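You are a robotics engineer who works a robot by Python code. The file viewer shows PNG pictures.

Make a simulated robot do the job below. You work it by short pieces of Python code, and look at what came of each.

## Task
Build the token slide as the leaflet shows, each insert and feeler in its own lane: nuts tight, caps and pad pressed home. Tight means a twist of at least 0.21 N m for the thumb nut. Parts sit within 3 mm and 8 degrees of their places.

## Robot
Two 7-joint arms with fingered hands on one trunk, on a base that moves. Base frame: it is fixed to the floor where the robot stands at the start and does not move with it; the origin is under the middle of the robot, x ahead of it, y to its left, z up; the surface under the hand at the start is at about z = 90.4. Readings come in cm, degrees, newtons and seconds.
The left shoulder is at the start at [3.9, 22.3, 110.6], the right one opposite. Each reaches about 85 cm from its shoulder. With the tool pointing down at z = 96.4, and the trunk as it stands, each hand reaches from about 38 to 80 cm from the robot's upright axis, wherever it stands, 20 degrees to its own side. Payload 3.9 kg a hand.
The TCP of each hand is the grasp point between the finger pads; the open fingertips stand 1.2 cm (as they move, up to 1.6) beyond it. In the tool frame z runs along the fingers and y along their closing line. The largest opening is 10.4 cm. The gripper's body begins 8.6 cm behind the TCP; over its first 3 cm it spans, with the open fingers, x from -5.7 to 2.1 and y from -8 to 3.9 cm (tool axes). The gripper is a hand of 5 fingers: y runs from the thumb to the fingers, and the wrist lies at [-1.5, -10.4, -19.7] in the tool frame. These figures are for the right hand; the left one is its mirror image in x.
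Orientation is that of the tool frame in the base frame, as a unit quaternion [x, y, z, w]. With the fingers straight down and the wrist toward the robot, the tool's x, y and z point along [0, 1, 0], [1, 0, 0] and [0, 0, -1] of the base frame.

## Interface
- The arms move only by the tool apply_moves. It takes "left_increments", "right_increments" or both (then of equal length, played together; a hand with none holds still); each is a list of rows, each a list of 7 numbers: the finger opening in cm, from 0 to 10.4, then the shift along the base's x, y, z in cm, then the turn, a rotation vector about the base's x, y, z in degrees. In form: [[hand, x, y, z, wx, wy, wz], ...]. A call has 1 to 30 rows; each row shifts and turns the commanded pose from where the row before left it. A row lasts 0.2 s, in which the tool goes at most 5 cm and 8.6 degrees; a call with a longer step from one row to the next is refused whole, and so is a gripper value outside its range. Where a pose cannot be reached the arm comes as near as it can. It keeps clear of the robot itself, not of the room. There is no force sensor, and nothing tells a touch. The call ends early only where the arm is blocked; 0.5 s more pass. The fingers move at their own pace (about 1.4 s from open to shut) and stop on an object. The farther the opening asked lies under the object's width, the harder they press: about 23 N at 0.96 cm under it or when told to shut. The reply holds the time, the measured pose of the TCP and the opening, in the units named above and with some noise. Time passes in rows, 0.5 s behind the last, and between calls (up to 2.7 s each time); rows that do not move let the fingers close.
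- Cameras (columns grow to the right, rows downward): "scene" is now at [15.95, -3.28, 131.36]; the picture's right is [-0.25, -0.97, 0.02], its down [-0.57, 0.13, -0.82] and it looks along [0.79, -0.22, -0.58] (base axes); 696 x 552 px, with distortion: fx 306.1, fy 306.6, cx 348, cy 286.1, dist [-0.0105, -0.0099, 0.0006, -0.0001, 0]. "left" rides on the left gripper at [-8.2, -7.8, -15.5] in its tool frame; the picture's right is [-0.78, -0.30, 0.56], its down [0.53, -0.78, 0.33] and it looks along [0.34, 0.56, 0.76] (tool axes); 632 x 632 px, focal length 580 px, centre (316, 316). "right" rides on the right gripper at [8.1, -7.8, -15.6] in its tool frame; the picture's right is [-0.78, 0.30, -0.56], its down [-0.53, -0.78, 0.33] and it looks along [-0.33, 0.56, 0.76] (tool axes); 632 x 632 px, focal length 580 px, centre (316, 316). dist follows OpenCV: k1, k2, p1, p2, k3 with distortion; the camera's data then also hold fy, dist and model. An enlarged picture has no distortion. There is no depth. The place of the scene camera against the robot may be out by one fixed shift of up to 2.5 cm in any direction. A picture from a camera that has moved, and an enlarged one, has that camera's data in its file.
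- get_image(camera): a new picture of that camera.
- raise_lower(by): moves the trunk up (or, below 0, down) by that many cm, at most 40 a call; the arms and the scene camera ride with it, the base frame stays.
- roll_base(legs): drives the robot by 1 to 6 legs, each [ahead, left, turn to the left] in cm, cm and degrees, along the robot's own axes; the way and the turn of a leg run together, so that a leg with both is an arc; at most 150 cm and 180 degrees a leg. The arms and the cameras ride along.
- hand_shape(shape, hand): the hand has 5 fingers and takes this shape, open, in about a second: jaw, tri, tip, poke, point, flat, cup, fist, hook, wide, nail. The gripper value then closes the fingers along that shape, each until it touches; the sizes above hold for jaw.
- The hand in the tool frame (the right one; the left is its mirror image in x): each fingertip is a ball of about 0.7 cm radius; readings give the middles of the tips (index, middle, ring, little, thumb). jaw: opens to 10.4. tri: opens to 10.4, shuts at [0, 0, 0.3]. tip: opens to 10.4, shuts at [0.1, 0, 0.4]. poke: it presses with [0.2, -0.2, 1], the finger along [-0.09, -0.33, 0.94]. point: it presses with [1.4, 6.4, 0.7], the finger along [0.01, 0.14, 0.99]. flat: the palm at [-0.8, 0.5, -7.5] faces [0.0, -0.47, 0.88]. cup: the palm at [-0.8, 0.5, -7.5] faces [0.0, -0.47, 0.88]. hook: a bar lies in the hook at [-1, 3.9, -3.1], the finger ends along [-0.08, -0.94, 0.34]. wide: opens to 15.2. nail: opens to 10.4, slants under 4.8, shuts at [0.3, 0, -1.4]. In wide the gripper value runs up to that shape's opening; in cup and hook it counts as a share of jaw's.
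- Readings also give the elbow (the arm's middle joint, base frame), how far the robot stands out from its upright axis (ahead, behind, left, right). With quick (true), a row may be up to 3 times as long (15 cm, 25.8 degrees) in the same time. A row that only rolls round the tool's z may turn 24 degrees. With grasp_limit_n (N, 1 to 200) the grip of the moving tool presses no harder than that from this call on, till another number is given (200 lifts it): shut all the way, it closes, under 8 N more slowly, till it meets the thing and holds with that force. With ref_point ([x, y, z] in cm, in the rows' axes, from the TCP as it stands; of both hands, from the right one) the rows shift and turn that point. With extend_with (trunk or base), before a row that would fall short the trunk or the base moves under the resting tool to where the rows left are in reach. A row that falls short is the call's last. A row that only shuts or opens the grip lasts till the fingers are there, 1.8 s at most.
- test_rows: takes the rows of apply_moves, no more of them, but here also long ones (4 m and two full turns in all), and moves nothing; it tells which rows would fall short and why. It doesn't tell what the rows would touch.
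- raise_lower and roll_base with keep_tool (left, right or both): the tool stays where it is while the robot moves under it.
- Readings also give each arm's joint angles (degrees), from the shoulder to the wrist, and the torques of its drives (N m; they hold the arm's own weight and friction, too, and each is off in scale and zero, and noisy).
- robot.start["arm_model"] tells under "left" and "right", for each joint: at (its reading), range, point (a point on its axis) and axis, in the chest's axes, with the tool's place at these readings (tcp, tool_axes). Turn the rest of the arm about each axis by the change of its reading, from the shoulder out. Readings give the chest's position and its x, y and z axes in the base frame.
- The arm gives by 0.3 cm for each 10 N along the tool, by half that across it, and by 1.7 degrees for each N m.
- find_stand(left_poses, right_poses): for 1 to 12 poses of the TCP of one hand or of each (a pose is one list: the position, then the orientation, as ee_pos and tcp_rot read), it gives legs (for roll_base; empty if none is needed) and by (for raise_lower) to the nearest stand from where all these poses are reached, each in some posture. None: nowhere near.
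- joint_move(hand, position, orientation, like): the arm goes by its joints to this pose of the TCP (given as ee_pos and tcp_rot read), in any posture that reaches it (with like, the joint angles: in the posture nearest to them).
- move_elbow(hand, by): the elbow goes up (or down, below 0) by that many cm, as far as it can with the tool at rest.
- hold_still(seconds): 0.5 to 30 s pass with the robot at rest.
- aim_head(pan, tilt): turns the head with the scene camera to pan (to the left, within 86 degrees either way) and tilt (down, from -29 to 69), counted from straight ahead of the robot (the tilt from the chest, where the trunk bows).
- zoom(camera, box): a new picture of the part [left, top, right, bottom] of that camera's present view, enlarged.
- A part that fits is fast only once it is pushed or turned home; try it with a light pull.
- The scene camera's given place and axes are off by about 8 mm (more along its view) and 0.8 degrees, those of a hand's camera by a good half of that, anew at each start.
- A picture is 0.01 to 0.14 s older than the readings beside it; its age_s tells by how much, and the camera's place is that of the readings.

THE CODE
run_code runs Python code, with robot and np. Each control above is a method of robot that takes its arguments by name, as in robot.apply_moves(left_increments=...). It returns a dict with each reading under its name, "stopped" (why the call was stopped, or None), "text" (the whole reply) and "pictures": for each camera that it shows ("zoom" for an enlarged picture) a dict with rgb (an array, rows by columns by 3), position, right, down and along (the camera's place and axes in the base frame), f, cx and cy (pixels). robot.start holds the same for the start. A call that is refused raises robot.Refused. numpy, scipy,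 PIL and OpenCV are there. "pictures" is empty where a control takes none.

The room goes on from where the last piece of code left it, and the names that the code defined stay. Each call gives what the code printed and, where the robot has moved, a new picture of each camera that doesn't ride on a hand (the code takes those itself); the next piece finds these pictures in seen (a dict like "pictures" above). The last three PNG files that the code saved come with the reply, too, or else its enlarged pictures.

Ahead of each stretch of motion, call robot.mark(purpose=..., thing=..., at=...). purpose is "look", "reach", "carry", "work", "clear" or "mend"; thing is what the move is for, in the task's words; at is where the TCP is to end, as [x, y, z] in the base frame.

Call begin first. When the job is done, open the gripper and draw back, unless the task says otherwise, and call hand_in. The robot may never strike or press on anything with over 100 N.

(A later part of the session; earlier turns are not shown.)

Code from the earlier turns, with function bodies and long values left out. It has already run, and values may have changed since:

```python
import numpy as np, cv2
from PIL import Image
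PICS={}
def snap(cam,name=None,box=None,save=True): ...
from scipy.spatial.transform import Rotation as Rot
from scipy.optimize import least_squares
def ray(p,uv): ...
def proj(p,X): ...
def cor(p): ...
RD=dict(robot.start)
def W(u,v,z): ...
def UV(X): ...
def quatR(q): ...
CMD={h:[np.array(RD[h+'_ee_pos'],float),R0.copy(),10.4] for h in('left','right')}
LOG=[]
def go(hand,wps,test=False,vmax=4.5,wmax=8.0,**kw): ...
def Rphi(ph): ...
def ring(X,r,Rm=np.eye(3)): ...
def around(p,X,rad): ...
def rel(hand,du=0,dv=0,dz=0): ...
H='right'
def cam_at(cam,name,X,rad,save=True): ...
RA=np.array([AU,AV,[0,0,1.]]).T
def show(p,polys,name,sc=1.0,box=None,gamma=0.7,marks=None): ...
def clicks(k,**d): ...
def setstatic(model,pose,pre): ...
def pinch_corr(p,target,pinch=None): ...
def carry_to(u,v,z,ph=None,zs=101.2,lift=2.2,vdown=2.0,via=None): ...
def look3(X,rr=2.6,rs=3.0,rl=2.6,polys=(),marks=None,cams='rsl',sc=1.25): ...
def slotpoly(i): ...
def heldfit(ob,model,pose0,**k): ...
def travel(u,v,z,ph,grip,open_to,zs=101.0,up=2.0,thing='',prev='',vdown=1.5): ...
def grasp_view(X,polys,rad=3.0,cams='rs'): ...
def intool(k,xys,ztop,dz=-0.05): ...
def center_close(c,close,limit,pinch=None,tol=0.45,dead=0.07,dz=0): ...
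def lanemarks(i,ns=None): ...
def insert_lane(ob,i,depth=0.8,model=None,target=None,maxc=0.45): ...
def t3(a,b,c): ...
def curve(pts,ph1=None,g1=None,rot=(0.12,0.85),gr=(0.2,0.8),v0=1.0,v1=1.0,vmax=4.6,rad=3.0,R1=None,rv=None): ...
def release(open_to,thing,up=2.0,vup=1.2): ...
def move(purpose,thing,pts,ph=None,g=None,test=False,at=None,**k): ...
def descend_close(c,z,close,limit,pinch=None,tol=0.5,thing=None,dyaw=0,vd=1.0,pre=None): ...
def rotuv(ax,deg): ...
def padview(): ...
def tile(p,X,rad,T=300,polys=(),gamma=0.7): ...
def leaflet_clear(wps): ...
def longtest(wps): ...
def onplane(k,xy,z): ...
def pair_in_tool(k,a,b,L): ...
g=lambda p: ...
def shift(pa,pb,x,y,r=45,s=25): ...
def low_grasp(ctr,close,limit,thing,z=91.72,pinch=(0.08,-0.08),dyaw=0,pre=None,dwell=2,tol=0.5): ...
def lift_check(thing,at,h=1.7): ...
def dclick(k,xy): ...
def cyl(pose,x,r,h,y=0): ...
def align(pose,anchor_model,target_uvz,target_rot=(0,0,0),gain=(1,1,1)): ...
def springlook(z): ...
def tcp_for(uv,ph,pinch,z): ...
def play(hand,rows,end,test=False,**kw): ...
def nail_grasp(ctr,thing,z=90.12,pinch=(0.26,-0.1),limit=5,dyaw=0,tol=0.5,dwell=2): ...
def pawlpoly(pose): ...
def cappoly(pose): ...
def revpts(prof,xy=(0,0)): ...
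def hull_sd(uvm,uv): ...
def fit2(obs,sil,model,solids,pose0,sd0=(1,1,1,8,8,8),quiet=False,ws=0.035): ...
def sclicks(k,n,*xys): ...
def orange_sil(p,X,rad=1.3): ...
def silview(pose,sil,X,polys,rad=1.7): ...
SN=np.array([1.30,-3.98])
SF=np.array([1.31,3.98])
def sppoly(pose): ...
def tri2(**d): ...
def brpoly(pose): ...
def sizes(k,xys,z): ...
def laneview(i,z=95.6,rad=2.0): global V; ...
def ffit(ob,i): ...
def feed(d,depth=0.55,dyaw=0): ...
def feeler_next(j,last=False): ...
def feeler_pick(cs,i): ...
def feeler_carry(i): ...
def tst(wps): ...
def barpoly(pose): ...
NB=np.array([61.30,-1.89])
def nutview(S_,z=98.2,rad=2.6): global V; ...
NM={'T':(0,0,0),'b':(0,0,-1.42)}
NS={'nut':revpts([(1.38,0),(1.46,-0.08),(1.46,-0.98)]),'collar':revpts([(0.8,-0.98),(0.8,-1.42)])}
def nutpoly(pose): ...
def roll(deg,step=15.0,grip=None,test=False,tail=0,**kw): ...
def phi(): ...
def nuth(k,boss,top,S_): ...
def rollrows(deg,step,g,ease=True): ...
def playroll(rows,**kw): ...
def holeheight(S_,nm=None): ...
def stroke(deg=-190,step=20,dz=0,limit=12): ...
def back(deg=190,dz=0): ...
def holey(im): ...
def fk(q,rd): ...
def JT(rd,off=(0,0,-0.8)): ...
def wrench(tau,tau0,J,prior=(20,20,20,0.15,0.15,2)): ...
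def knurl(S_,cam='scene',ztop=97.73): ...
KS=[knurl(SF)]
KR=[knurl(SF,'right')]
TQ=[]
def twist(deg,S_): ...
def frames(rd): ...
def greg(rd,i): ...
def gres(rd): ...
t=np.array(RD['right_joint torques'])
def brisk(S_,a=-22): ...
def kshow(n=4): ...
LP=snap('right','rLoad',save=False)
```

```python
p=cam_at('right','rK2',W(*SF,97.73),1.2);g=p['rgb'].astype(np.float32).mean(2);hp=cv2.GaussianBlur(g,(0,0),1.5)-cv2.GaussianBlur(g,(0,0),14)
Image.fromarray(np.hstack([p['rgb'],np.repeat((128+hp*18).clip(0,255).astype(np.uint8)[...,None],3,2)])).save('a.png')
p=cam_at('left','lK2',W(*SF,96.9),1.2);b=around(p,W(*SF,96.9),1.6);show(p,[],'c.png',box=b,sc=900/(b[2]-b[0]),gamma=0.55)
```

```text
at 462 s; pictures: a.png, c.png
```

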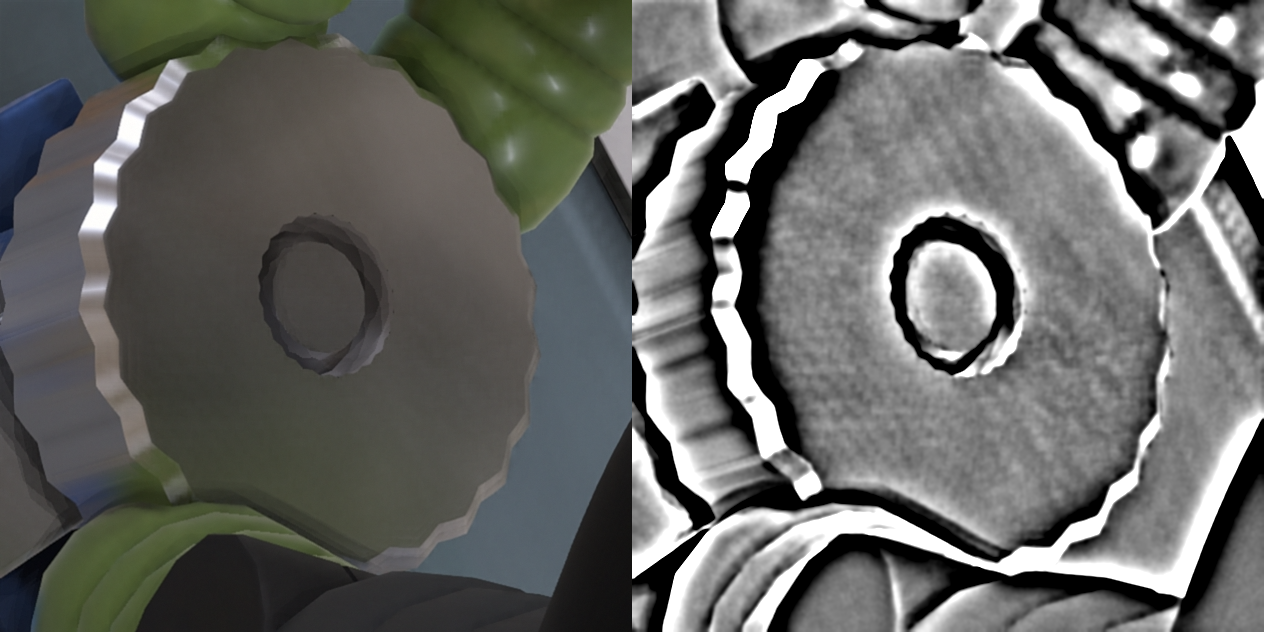

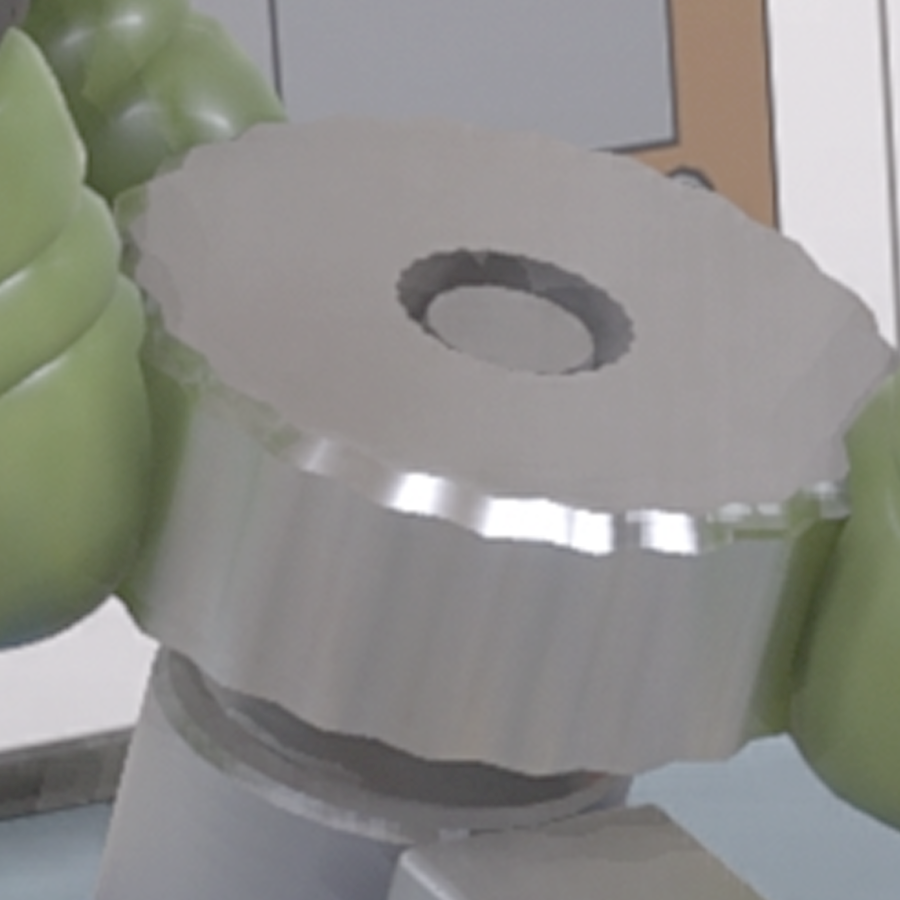

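```python
def topface(p,S_,ztop=97.73,n=200,half=1.3):
    c=cor(p);g=p['rgb'].astype(np.float32).mean(2);gs=cv2.GaussianBlur(g,(0,0),0.8)
    th=np.radians(np.arange(0,360,6))
    def samp(G,uv): return cv2.remap(G,uv[None,:,0].astype(np.float32),uv[None,:,1].astype(np.float32),cv2.INTER_LINEAR)[0]
    def rg(r): return np.array([proj(c,W(S_[0]+r*np.cos(t),S_[1]+r*np.sin(t),ztop)) for t in th])
    a,b=rg(0.39),rg(0.47);s=np.linalg.norm(a[0]-a[30])/0.78;best=None
    for dx in np.arange(-0.45,0.45,0.01)*s:
        for dy in np.arange(-0.45,0.45,0.01)*s:
            v=(samp(gs,b+[dx,dy])-samp(gs,a+[dx,dy])).clip(-25,25).mean()
            if best is None or v>best[0]: best=(v,dx,dy)
    src=np.float32([proj(c,W(S_[0]+x,S_[1]+y,ztop))+best[1:] for x,y in((-half,half),(half,half),(half,-half),(-half,-half))])
    M=cv2.getPerspectiveTransform(src,np.float32([(0,0),(n,0),(n,n),(0,n)]));im=cv2.warpPerspective(gs,M,(n,n))
    yy,xx=np.mgrid[:n,:n];r=np.hypot(xx-n/2,yy-n/2)*2*half/n;m=((r>0.56)&(r<1.2)).astype(np.float32)
    nb=lambda sg:cv2.GaussianBlur(im*m,(0,0),sg)/np.maximum(cv2.GaussianBlur(m,(0,0),sg),1e-3)
    hp=(nb(0.9)-nb(3.5));sd=1.48*np.median(np.abs(hp[m>0]));return np.clip(hp/sd,-2.5,2.5)*m
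def texrot(a,b):
    n=a.shape[0];out=[]
    for ang in np.arange(-180,180,1.0):
        r=cv2.warpAffine(a,cv2.getRotationMatrix2D((n/2,n/2),ang,1),(n,n));cc=cv2.matchTemplate(np.pad(b,3),r,cv2.TM_CCORR_NORMED);out.append(cc.max())
    out=np.array(out);i=np.argsort(-out);pk=[i[0]]
    for j in i[1:]:
        if all(abs(j-k)>6 for k in pk): pk.append(j)
        if len(pk)==3: break
    return [(int(j-180),round(float(out[j]),2)) for j in pk]
ks=[n for n in PICS if n.startswith('r2') and len(n)==4][-8:];print(ks)
TF={n:topface(PICS[n],SF) for n in ks[-3:]+['rK2']}
Image.fromarray((np.hstack(list(TF.values()))*45+128).astype(np.uint8)).resize((1600,400)).save('d.png')
for n in ks[-3:]: print(n,texrot(TF[n],TF['rK2']))
print(texrot(TF[ks[-3]],TF[ks[-2]]))
```

```text
['r221', 'r223', 'r224', 'r225', 'r226', 'r227', 'r228', 'r229']
r227 [(-57, 0.09), (-91, 0.09), (-156, 0.07)]
r228 [(-54, 0.18), (-61, 0.15), (-20, 0.14)]
r229 [(0, 0.34), (-7, 0.16), (7, 0.15)]
[(4, 0.11), (-21, 0.1), (-12, 0.09)]
at 462 s; pictures: d.png
```

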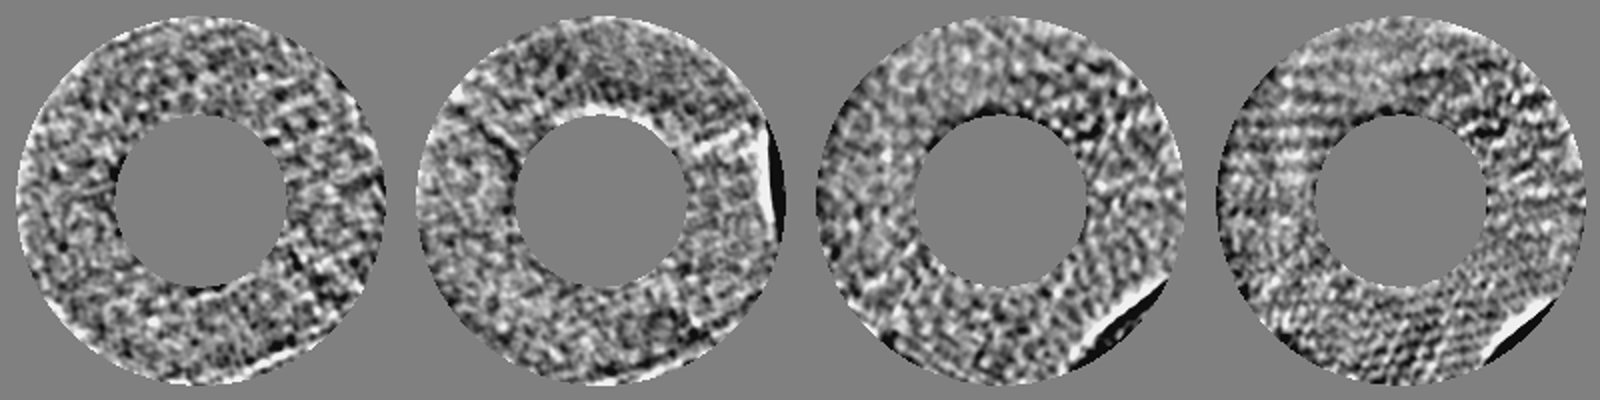

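```python
def step7(S_,a=-7):
    playroll([[0,0,0,0,0,0,a]]);TQ.append((phi(),0,dict(RD)))
    print(round(phi()),gres(RD).round(2),[RD['right_fingertips'][i][0] for i in(0,1,4)],wrench(gres(RD),np.zeros(7),JT(RD),prior=(20,20,20,0.3,0.3,2))[0]);KR.append(knurl(S_,'right'))
step7(SF);step7(SF);kshow(3)
```

```text
t 462.4 uvz [ 1.217  4.066 97.8  ] err [-0.024 -0.104 -0.18 ] rot err [ 0.41 -0.02  1.06] grip 1.99 q [106.0, 22.8, -93.3, 91.2, 69.6, -68.0, 57.2] chest [3.33, 18.81, 111.52]
27 [ 1.48  1.26  0.33 -1.84 -0.9  -0.29  0.18] [0.85, -1.04, -0.3] [ 3.37 -0.96  1.83 -0.18  0.02 -0.39]
t 463.1 uvz [ 1.184  4.08  97.81 ] err [-0.004 -0.074 -0.17 ] rot err [-0.06 -0.25  0.72] grip 1.99 q [106.6, 20.9, -94.0, 91.2, 67.1, -72.3, 65.6] chest [3.33, 18.83, 111.52]
20 [ 2.06  1.89  0.31 -1.92 -1.11 -0.26  0.27] [0.85, -1.04, -0.23] [ 3.79 -1.34  2.   -0.05 -0.11 -0.41]
at 463 s; pictures: scene, d.png
```

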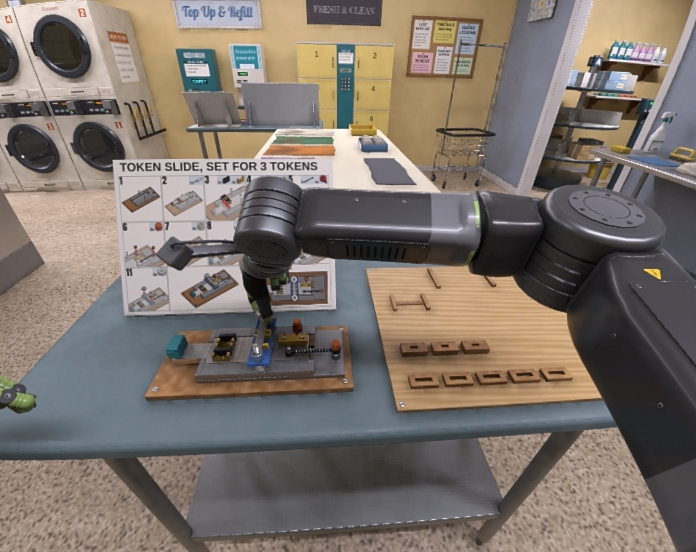

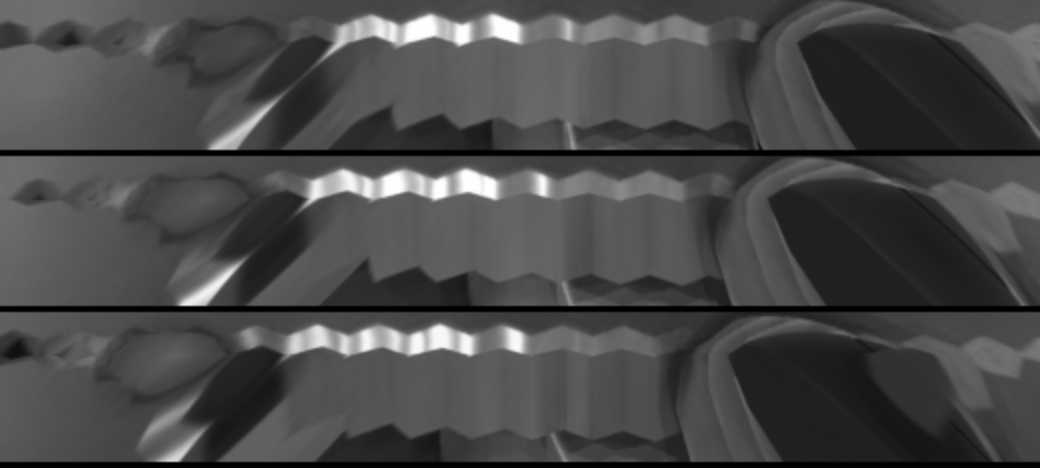

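```python
for l in LOG[-33:]:
    r=l[2];y=RA.T@l[1][1][:,1];e=np.degrees(Rot.from_matrix(quatR(r['right_tcp_rot'])@l[1][1].T).as_rotvec())
    print(r['right_shape'],l[1][2],round(np.degrees(np.arctan2(-y[0],y[1]))),wrench(gres(r),np.zeros(7),JT(r),prior=(20,20,20,0.3,0.3,2))[0],e.round(2))
def springback(Pa,Pb):
    ga,gb=[cv2.cvtColor(p['rgb'],cv2.COLOR_RGB2GRAY) for p in(Pa,Pb)];c=cor(Pa)
    pts=cv2.goodFeaturesToTrack(ga,500,0.02,7);p2,st,_=cv2.calcOpticalFlowPyrLK(ga,gb,pts,None,winSize=(17,17),criteria=(3,50,0.001))
    a=pts[st[:,0]==1,0];b=p2[st[:,0]==1,0];X=[];keep=[]
    for uv in a:
        o,v=ray(c,uv);x=UV(o+v*(93.0-o[2])/v[2])
        if x[1]>11:
            n=np.array([0,25.8,-15.2]);oo=UV(o);vv=RA.T@v;x=oo+vv*((np.array([0,12.5,90.2])-oo)@n)/(vv@n)
        X.append(W(*x))
    X=np.array(X);Rc=np.array([c['right'],c['down'],c['along']]);o=np.array(c['position']);T0=CMD[H][0];d=b-a
    hand=(a[:,0]>255)&(a[:,1]>190)&~((a[:,1]<230)&(a[:,0]<420));X,d=X[~hand],d[~hand]
    def pr(x):
        Q_=Rot.from_rotvec(np.radians(x[3:])).as_matrix();oo=T0+x[:3]+Q_@(o-T0);cc=(X-oo)@(Rc@Q_.T).T;return cc[:,:2]/cc[:,2:]*c['f']
    p0=pr(np.zeros(6));s=least_squares(lambda x:(pr(x)-p0-d).ravel(),np.zeros(6),loss='soft_l1',f_scale=0.15)
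    print('n',len(X),'shift',s.x[:3].round(3),'turn',s.x[3:].round(3),'res',np.median(np.abs(s.fun)).round(3))
LP=snap('right','rLoad',save=False)
robot.mark(purpose='clear',thing='thumb nut',at=[float(x) for x in rel(H,0,0,2)])
go(H,[(None,None,4.3)]);UP=snap('right','rFree',save=False);print(gres(RD).round(2));springback(LP,UP);KR.append(knurl(SF,'right'));kshow(2)
Image.fromarray(np.hstack([LP['rgb'],UP['rgb']])).save('a.png')
```

```text
tip 0.0 115 [-1.52 -0.31 -0.1   0.11 -0.17 -0.12] [-0.23 -0.03  0.2 ]
tip 0.0 115 [-0.77 -0.16 -2.33  0.16  0.08  0.08] [-0.23 -0.03  0.2 ]
tip 0.0 25 [-1.12 -2.42  0.16 -0.04  0.08 -0.05] [ 0.25 -0.05  0.44]
tip 0.0 -65 [-5.18 -3.25 -1.1  -0.1   0.17 -0.21] [ 0.01 -0.11  0.31]
tip 4.3 125 [-0.   -0.02 -0.22  0.15  0.13  0.08] [0.34 0.07 0.08]
tip 0.0 -65 [-6.32 -2.63  1.63  0.08  0.04 -0.04] [ 0.13 -0.1   0.31]
tip 4.3 125 [-0.15 -0.41 -0.14  0.03  0.01 -0.06] [0.29 0.3  0.41]
tip 0.0 -65 [-10.45  -4.13  -1.41  -0.05   0.11  -0.09] [ 0.17 -0.44  0.07]
tip 4.3 125 [ 0.54  0.31  0.73 -0.16  0.07  0.02] [0.11 0.02 0.08]
tip 0.0 -55 [-10.48  -3.94  -0.84  -0.18   0.15  -0.1 ] [ 0.27 -0.18  0.08]
tip 4.3 125 [ 0.15  0.58  0.16 -0.15  0.   -0.  ] [0.24 0.52 0.19]
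tip 0.0 -55 [-9.7  -5.74 -1.01 -0.11  0.21 -0.15] [ 0.41 -0.26  0.3 ]
tip 4.3 125 [ 0.06  0.22 -0.09 -0.03 -0.08 -0.07] [ 0.25 -0.06  0.3 ]
tip 0.0 -55 [-10.66  -5.06  -0.31  -0.17   0.07  -0.16] [ 0.34 -0.51  0.3 ]
tip 4.3 125 [ 0.38 -0.01  0.37 -0.12  0.1   0.01] [ 0.02 -0.11  0.41]
tip 0.0 -55 [-9.26 -6.24 -0.3  -0.15  0.2  -0.13] [ 0.5  -0.71  0.3 ]
tip 4.3 -55 [ 0.17  0.28 -0.42 -0.08  0.02 -0.03] [-0.09 -0.14  0.08]
tip 4.3 125 [ 0.47  0.05 -0.28 -0.09  0.13  0.03] [0.04 0.36 0.3 ]
tip 4.3 125 [-0.35 -0.01 -0.12 -0.02 -0.09 -0.03] [-0.1   0.45  0.3 ]
tip 0.0 -55 [ 2.43 -0.21  0.01 -0.27  0.09 -0.17] [ 0.14 -0.09  0.41]
tip 4.3 125 [-0.72  0.35 -1.04  0.02 -0.16 -0.14] [ 0.25 -0.06  0.3 ]
tip 0.0 -55 [ 5.45 13.52  0.24 -0.15  0.12 -0.13] [-0.65 -0.25 -0.17]
tip 4.3 -55 [ 0.46  0.82  0.18 -0.17  0.17 -0.1 ] [-0.16  0.2  -0.03]
tip 4.3 90 [-0.17  0.38 -0.32 -0.07 -0.08 -0.14] [0.36 0.19 0.39]
tri 4.3 90 [-0.31  0.21 -0.11  0.05 -0.05 -0.01] [0.38 0.31 0.28]
tri 4.3 90 [-0.47 -0.1  -0.26  0.1  -0.15 -0.12] [-0.   -0.    0.28]
tri 0.0 90 [ 0.12  3.13 -0.19 -0.12 -0.02 -0.07] [-0.   -0.    0.28]
tri 0 84 [ 1.07  1.95  1.03  0.01 -0.21 -0.28] [-0.06  0.36  0.38]
tri 0 78 [ 1.63  2.28  1.26 -0.09 -0.08 -0.2 ] [-0.18  0.27  0.47]
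tri 0 56 [ 2.33 -0.1   0.95  0.22 -0.12 -0.21] [-0.   -0.    0.76]
tri 0 34 [ 2.72 -1.52  1.16  0.06 -0.23 -0.35] [-0.   -0.    0.64]
tri 0 27 [ 3.37 -0.96  1.83 -0.18  0.02 -0.39] [ 0.41 -0.02  1.06]
tri 0 20 [ 3.79 -1.34  2.   -0.05 -0.11 -0.41] [-0.06 -0.25  0.72]
t 464.6 uvz [ 1.302  4.205 97.8  ] err [ 0.096 -0.214 -0.18 ] rot err [-0.15 -0.17  0.15] grip 4.35 q [106.7, 20.7, -94.0, 90.8, 67.1, -72.8, 65.9] chest [3.46, 18.86, 111.51]
[-0.46 -0.3  -0.19  0.04 -0.    0.02 -0.04]
n 346 shift [ 0.184 -0.149  0.056] turn [-0.236 -0.04  -0.782] res 0.122
at 465 s; pictures: scene, d.png, a.png
```

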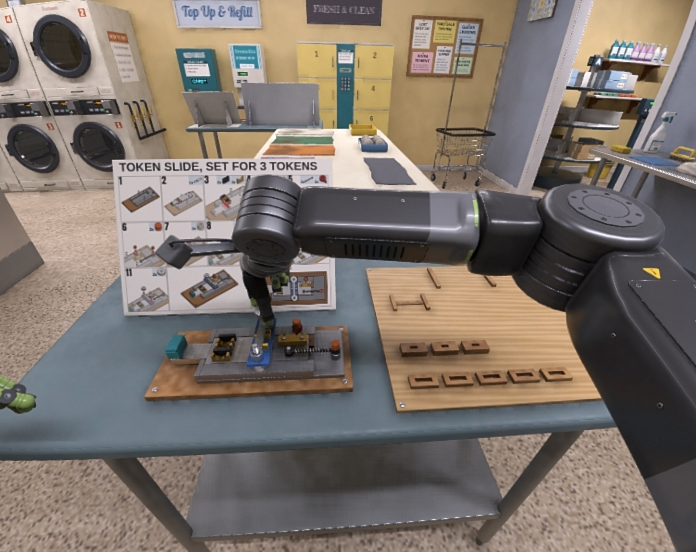

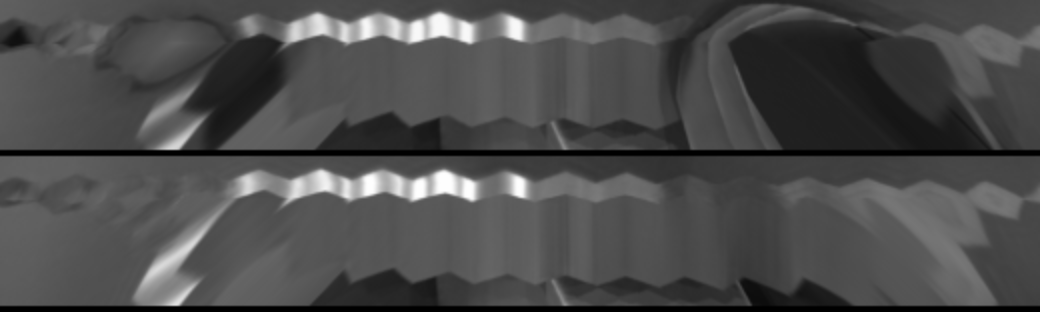

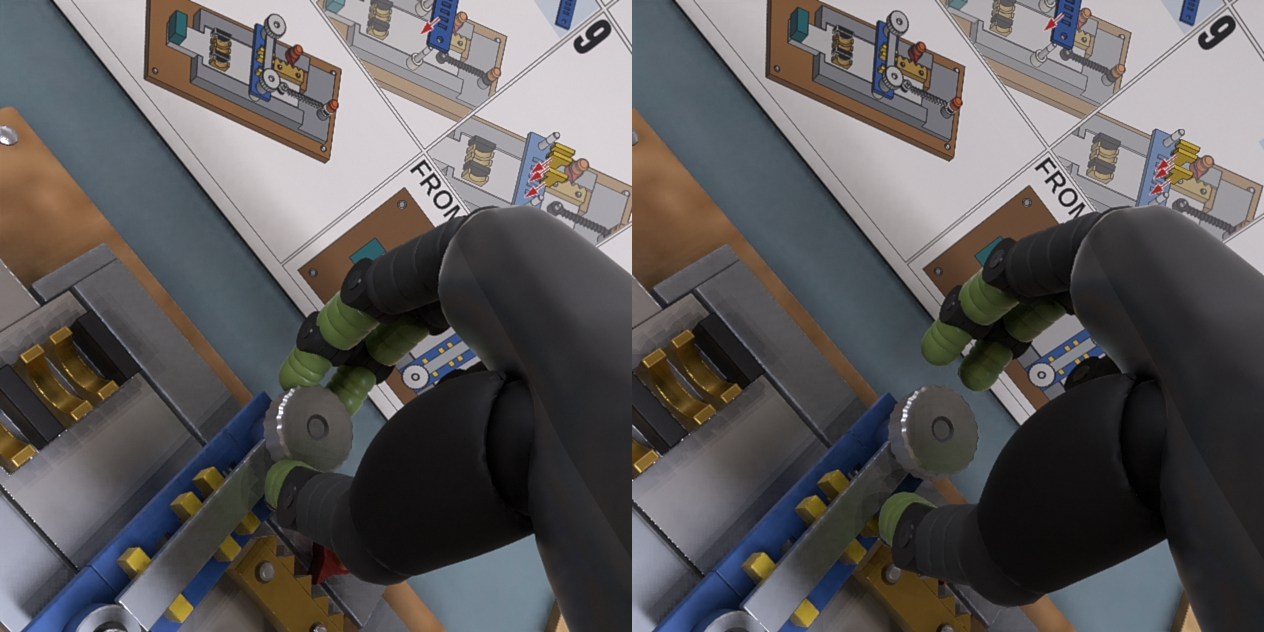

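```python
s=UV(CMD[H][0]);print(s);T=np.array([NB[0]-0.05,NB[1]+0.05,94.3])
tst([(W(s[0],s[1],101),Rphi(20)),(W(*NB,97),Rphi(50)),(W(*NB,92.2),Rphi(50)),(W(*NB,100),Rphi(50)),(W(*SN,102),Rphi(140)),(W(*SN,98.3),Rphi(140))]+[(W(*SN,98.0),Rphi(p)) for p in np.arange(120,-101,-20)])
go(H,[(rel(H,0,0,2.0),None,None,1.0)])
move('reach','thumb nut',[(s[0]+0.6,s[1],101.3),(T[0]-5,T[1],98.8),(T[0],T[1],96.4),tuple(T)],50,4.3,at=(T[0],T[1],92.25),v1=0.7)
V=grasp_view(W(*NB,91.4),[ring(W(*NB,91.95),1.45),ring(W(*NB,90.95),1.45)],rad=3.4);look3(W(1.3,0,95.8),rl=5.5,cams='l');
```

```text
[ 1.11   4.069 97.98 ]
every row is in reach

t 465.6 uvz [ 1.17   4.098 99.88 ] err [ 0.016 -0.064 -0.1  ] rot err [-0.15 -0.17  0.15] grip 4.34 q [109.2, 20.5, -92.1, 90.2, 69.5, -75.0, 64.3] chest [3.78, 18.75, 110.97]
t 470.2 uvz [61.532 -1.584 94.12 ] err [ 0.197 -0.326 -0.18 ] rot err [-0.05 -0.1  -0.02] grip 4.34 q [95.3, 92.1, -83.3, 73.4, 119.9, -76.2, -59.9] chest [3.59, 18.49, 110.95]
at 470 s; pictures: scene, a.png, b.png, c.png
```

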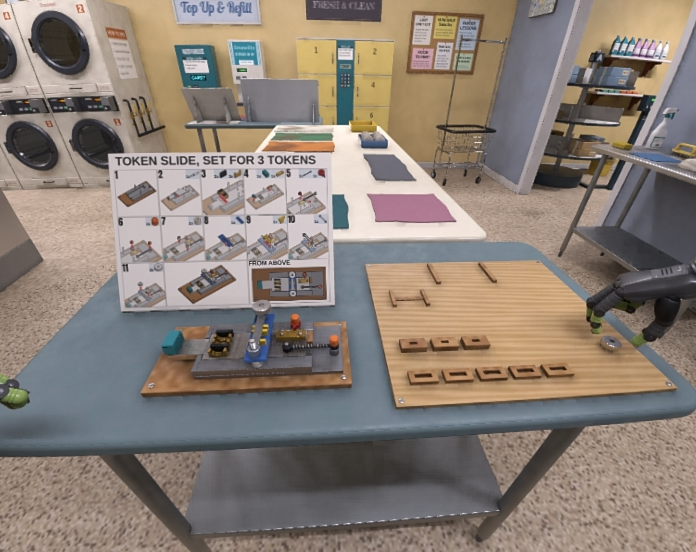

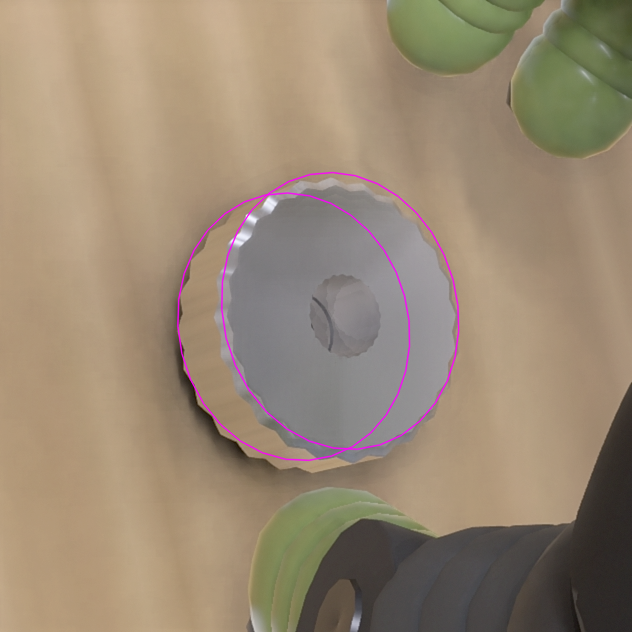

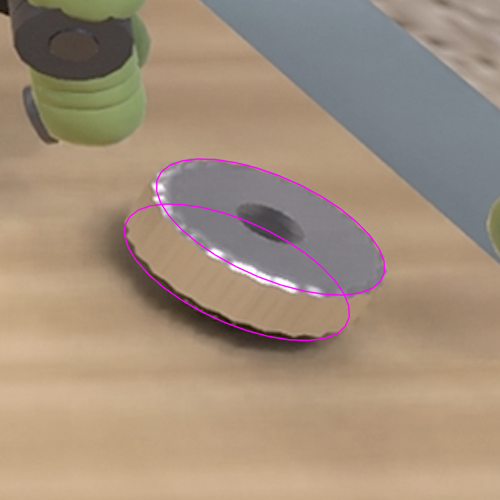

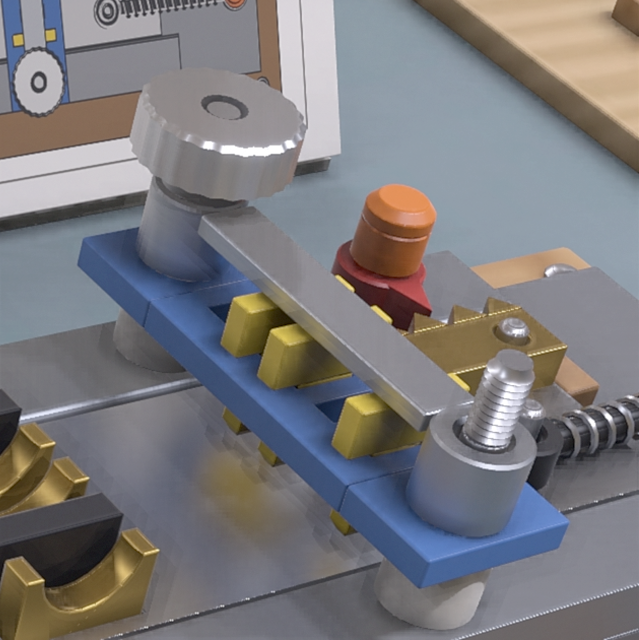

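```python
c=intool('a',[(345,316)],91.95,dz=-0.05)[0]
descend_close(c,92.17,0.0,12,pinch=(0.02,0.0),thing='thumb nut',vd=0.55)
robot.mark(purpose='carry',thing='thumb nut',at=[float(x) for x in W(*SN,98.3)])
go(H,[(None,None,None),(rel(H,0,0,0.4),None,None,0.4),(rel(H,0,0,1.8),None,None,0.7)]);print(RD['right_fingertips'])
V=grasp_view(CMD[H][0]-[0,0,0.8],[],rad=3.2)
```

```text
in tool [[0.17, -0.15, 2.3]] mean [ 0.17 -0.15  2.3 ]
centre by uv [ 0.02 -0.21  0.  ]
t 472.2 uvz [61.497 -1.978 92.21 ] err [ 0.029 -0.241  0.04 ] rot err [-0.15 -0.05 -0.02] grip 1.89 q [93.1, 92.8, -85.2, 74.2, 121.7, -72.9, -61.9] chest [3.57, 18.52, 110.96]
[0.9, 1.71, 0.49] [0.0, -2.18, 0.43]
t 473.6 uvz [61.397 -2.039 93.89 ] err [-0.011 -0.131 -0.08 ] rot err [ 0.05 -0.15 -0.02] grip 2.01 q [94.3, 92.9, -82.8, 74.4, 120.2, -75.7, -60.0] chest [3.6, 18.49, 110.95]
[[0.96, 1.58, 0.43], [-0.9, 1.74, 0.4], [-2.47, -0.57, -6.37], [-3.58, -0.68, -6.83], [0.03, -2.02, 0.31]]
at 474 s; pictures: scene, a.png, b.png
```

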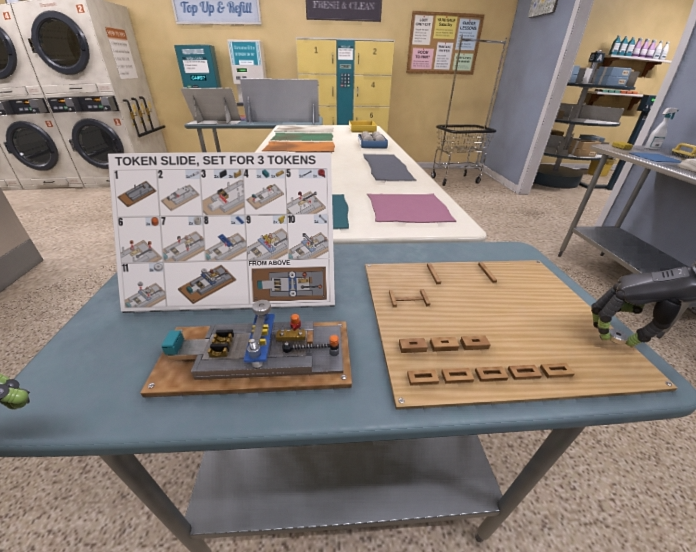

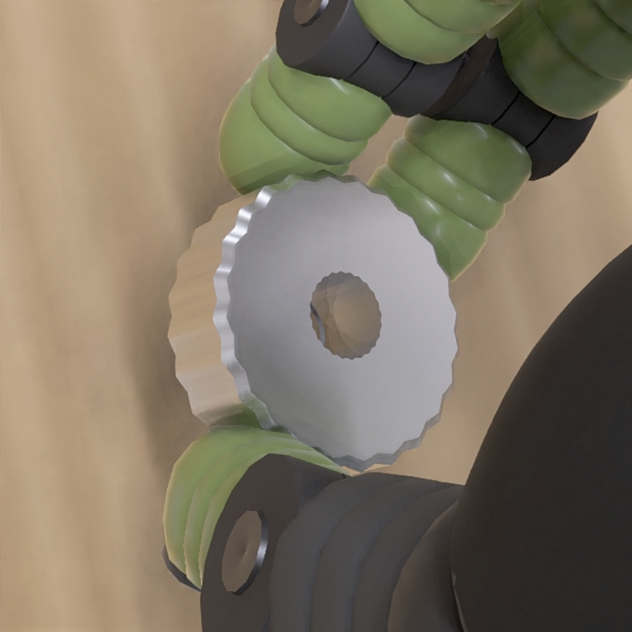

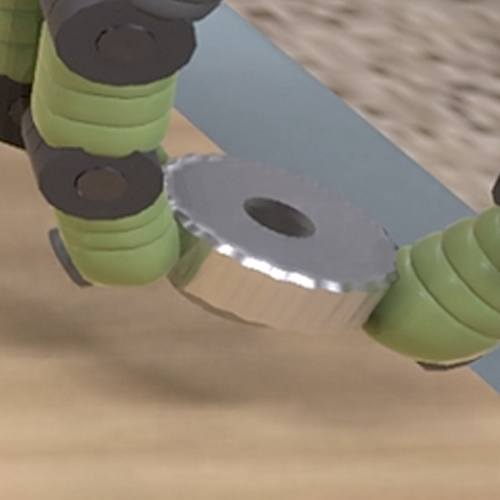

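```python
s=UV(CMD[H][0]);T=tcp_for(SN+[-0.1,0.0],140,(0.03,-0.08),99.8);print(T)
move('carry','thumb nut',[(s[0]-0.8,s[1],99.0),(T[0]+7,T[1]+0.3,102.2),(T[0],T[1],101.8),tuple(T)],140,None,at=(T[0],T[1],98.3),v1=0.6,vmax=4.2,rot=(0.15,0.88))
nutview(SN,98.0,2.8)
```

```text
[ 1.126 -4.022 99.8  ]
t 478.7 uvz [ 1.425 -4.035 99.54 ] err [-0.07  -0.292 -0.26 ] rot err [ 0.15 -0.07 -0.04] grip 1.96 q [99.3, 14.2, -79.2, 64.0, 124.3, -92.9, -74.2] chest [3.66, 18.79, 111.15]
at 479 s; pictures: scene, a.png, b.png, c.png
```

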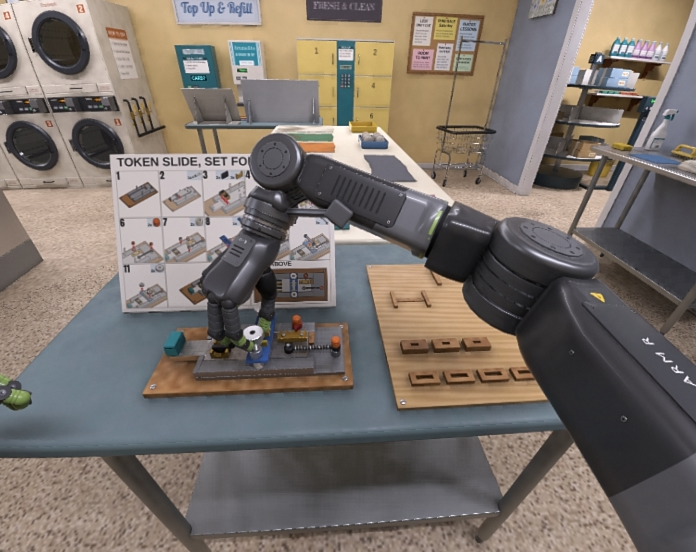

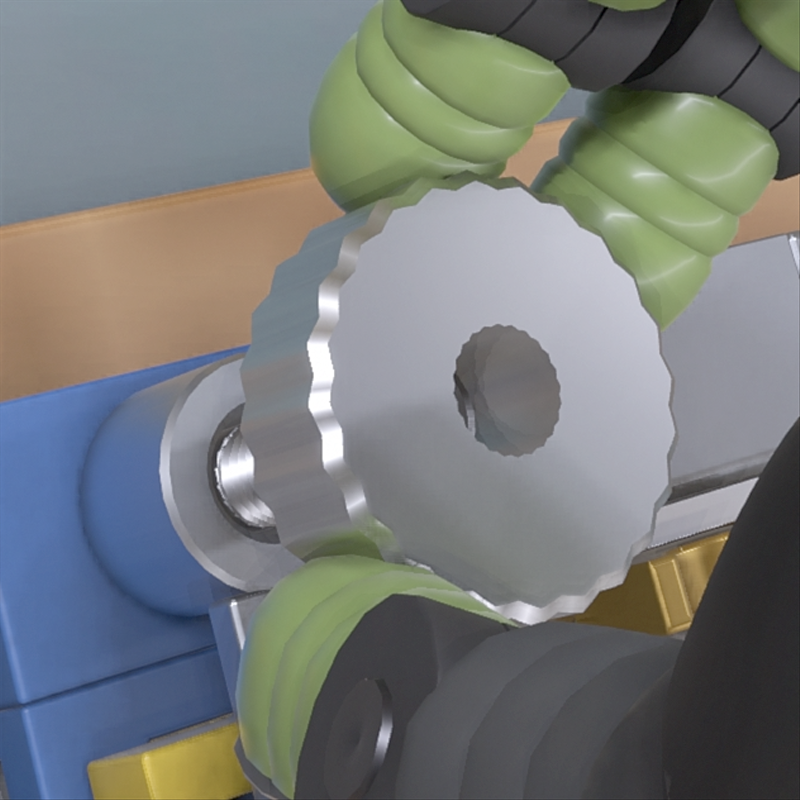

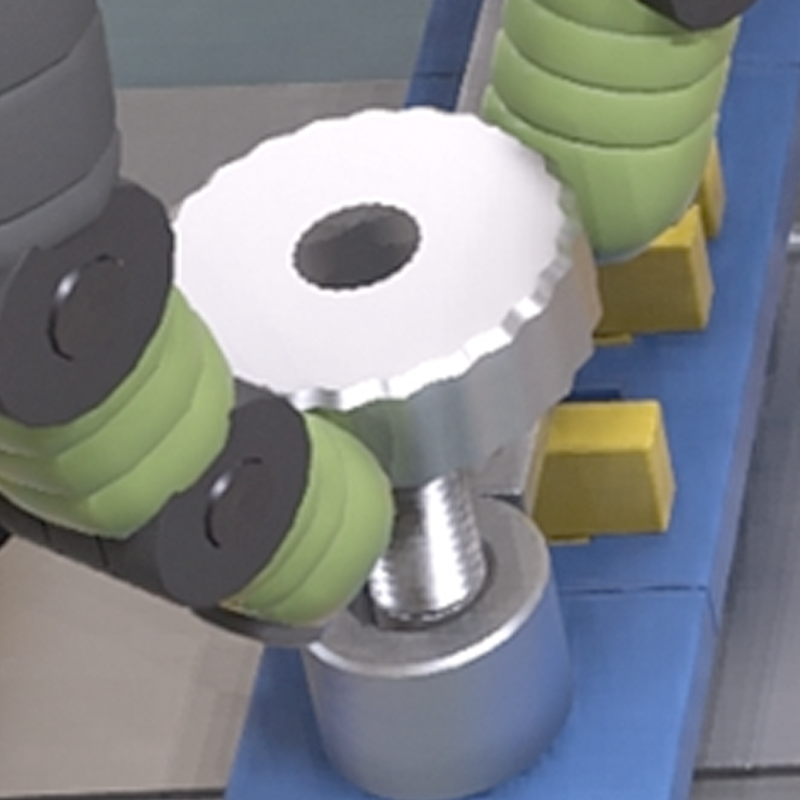

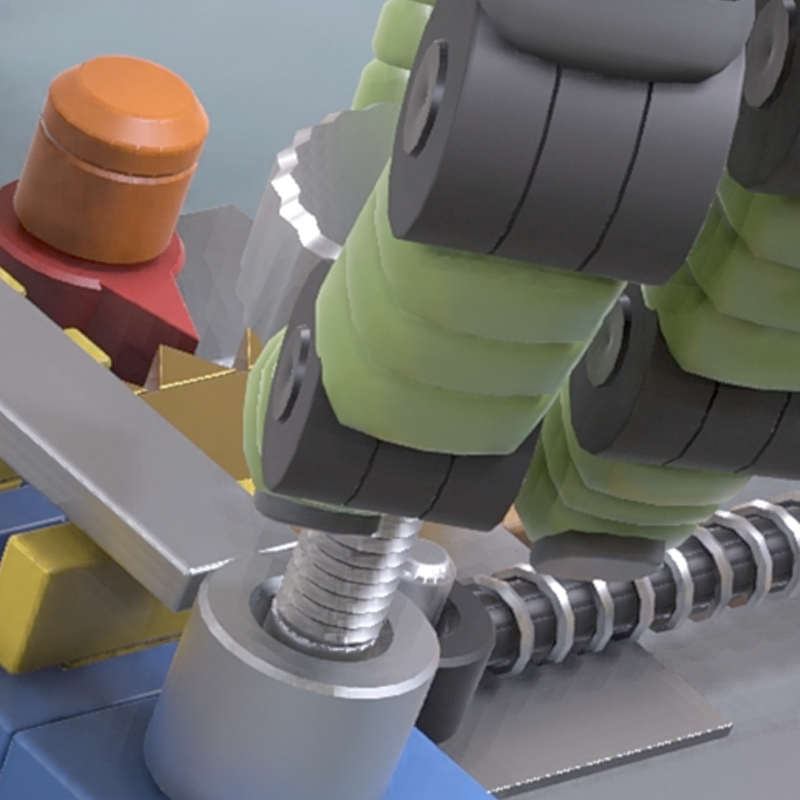

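```python
ob=clicks('a',T=(507,390),thrN=(262,472))+clicks('b',T=(357,246),thrN=(429,590))+clicks('c',thrN=(327,622))
sil=sclicks('a','nut',(242,385),(245,345),(256,308),(305,238),(385,195),(470,173),(610,245),(660,330),(678,440),(668,520),(625,588),(540,622),(283,545),(252,470))+sclicks('a','studN',(240,425),(250,526))
sil+=sclicks('b','nut',(175,215),(215,175),(270,140),(330,117),(410,108),(470,116),(530,152),(570,200),(602,305),(590,360),(555,408),(470,470),(410,488))+sclicks('b','studN',(370,580),(473,485),(486,570))
sil+=sclicks('c','nut',(238,290),(275,165),(300,130),(340,110),(385,103))+sclicks('c','studN',(300,540),(274,605),(415,535),(385,625))
pose,Q=fit2(ob,sil,NM,NS,[1.3,-3.98,99.55,0,0,0],sd0=(1,1,0.3,4,4,1));print(Q)
silview(pose,sil,W(*SN,98.3),nutpoly(pose)+[ring(W(*SN,96.35),0.39),ring(W(*SN,97.645),0.3)],rad=2.4)
```

```text
pose [ 1.304 -3.976 99.652 -0.138 -2.187 -0.213] sd [0.015 0.013 0.023 0.722 0.749 0.975]
res r.T:0.04 r.thrN:0.01 s.T:0.01 s.thrN:0.04 l.thrN:0.01 | sil r.nut(14):0.006/0.016 r.studN(2):-0.029/0.006 s.nut(13):-0.006/0.024 s.studN(3):0.014/0.019 l.nut(5):-0.005/0.010 l.studN(4):-0.006/0.016
{'T': array([ 1.304, -3.976, 99.652]), 'b': array([ 1.359, -3.98 , 98.233])}
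at 479 s; pictures: d.png
```

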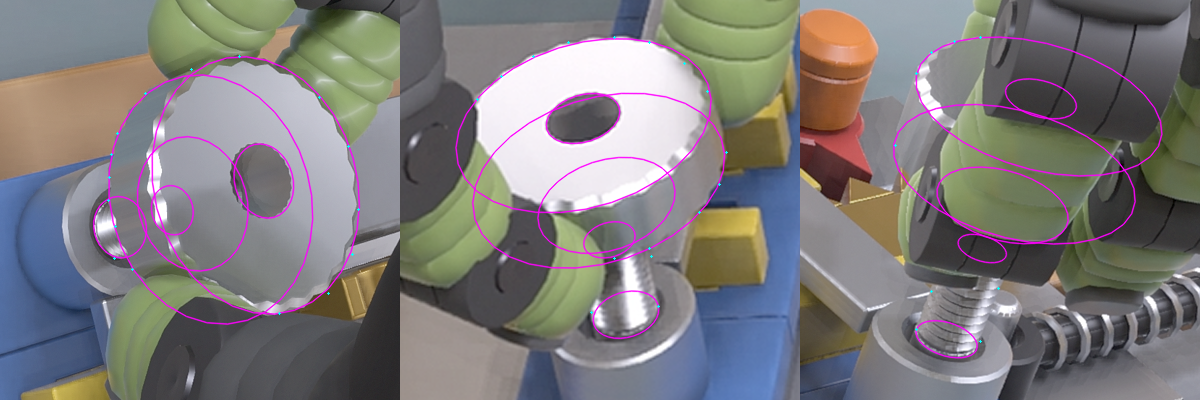

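```python
g0=gres(RD)
go(H,[(rel(H,-0.04,0,-0.3),None,None,0.3),(rel(H,-0.04,0,-1.5),None,None,0.2)])
print(wrench(gres(RD),np.zeros(7),JT(RD),prior=(20,20,20,0.3,0.3,2))[0],RD['right_fingertips'],UV(CMD[H][0]))
nutview(SN,97.4,2.8)
```

```text
t 480.5 uvz [ 1.385 -3.93  98.28 ] err [ 0.033 -0.311 -0.02 ] rot err [ 0.15 -0.07  0.07] grip 1.94 q [97.9, 14.3, -79.4, 64.4, 123.5, -92.0, -74.7] chest [3.66, 18.8, 111.15]
[ 0.2  -0.48 -0.36  0.07 -0.12 -0.04] [[0.96, 1.58, 0.43], [-0.9, 1.74, 0.4], [-2.46, -0.29, -6.49], [-3.73, -0.44, -7.16], [-0.11, -1.95, 0.31]] [ 1.086 -4.022 98.3  ]
at 481 s; pictures: scene, a.png, b.png, c.png
```

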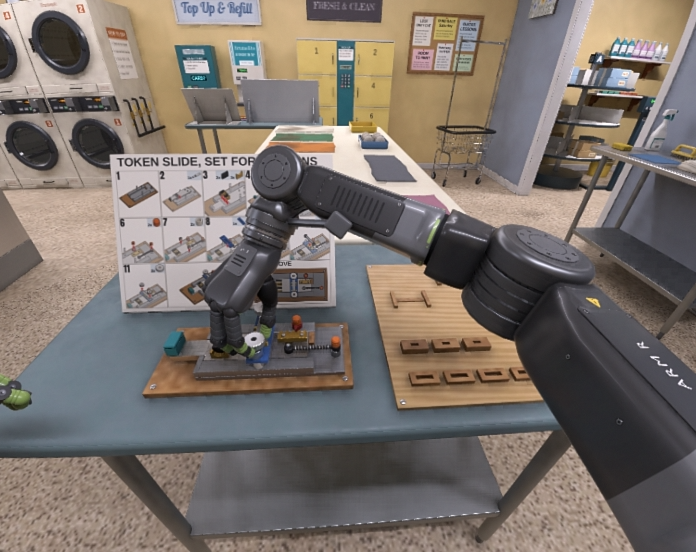

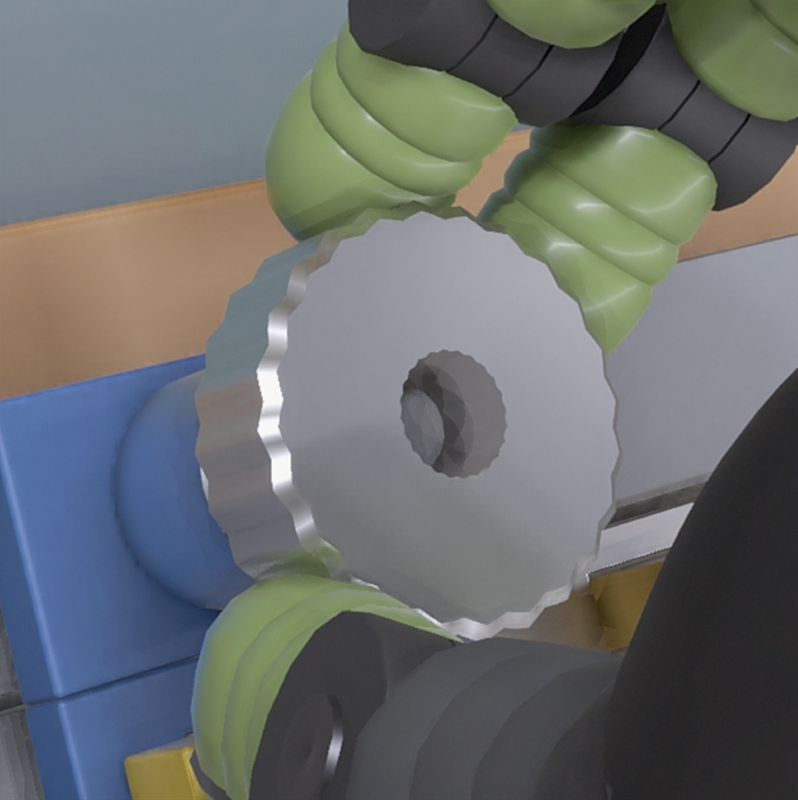

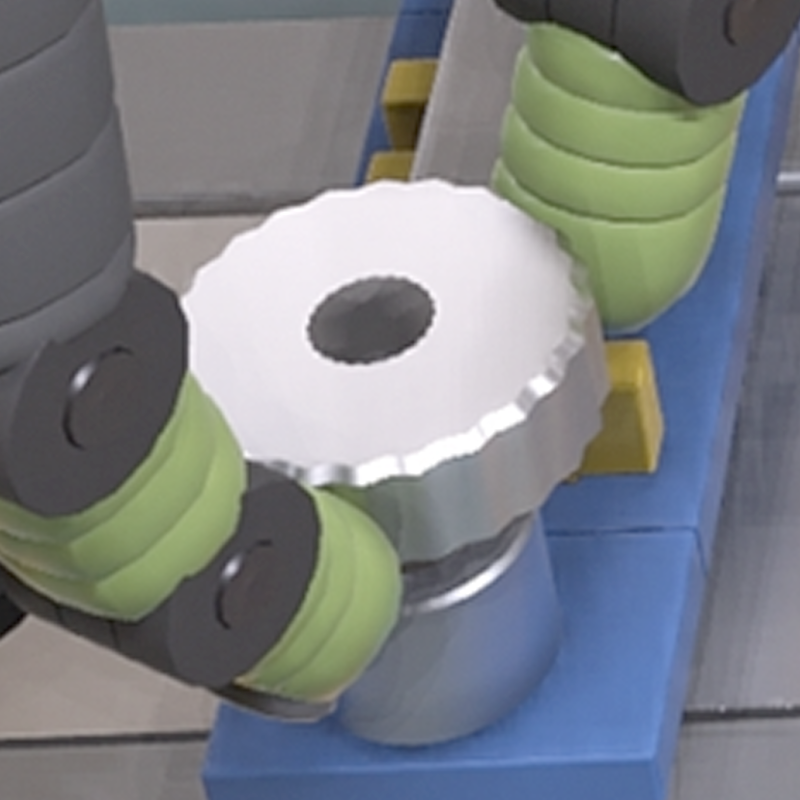

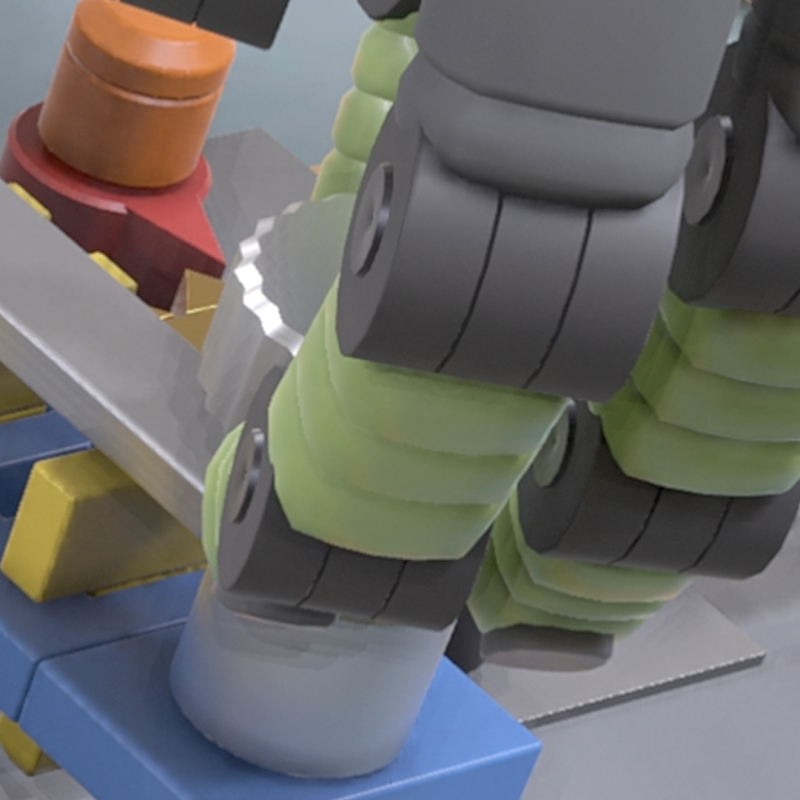

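```python
PN=np.array([0.03,-0.06,0.0])
def wr(): return wrench(gres(RD),np.zeros(7),JT(RD),prior=(20,20,20,0.3,0.3,2))[0]
robot.mark(purpose='work',thing='thumb nut',at=[float(x) for x in rel(H,0,0,-0.3)])
playroll([[0,0,0,-0.08,0,0,0]]+rollrows(-220,17,0),grasp_limit_n=12);print(round(phi()),wr(),[RD['right_fingertips'][i] for i in(0,1,4)])
nutview(SN,97.4,2.8)
```

```text
t 484.0 uvz [ 1.481 -3.748 98.1  ] err [ 0.209 -0.316 -0.12 ] rot err [-0.35 -0.34 -0.2 ] grip 1.89 q [116.6, -7.0, -107.6, 65.6, 102.7, -115.8, 156.2] chest [3.78, 18.91, 111.01]
-80 [-2.18 -2.62 -2.32  0.02 -0.01 -0.04] [[0.89, 1.45, 0.43], [-0.95, 1.6, 0.42], [-0.12, -2.14, 0.32]]
at 484 s; pictures: scene, a.png, b.png, c.png
```

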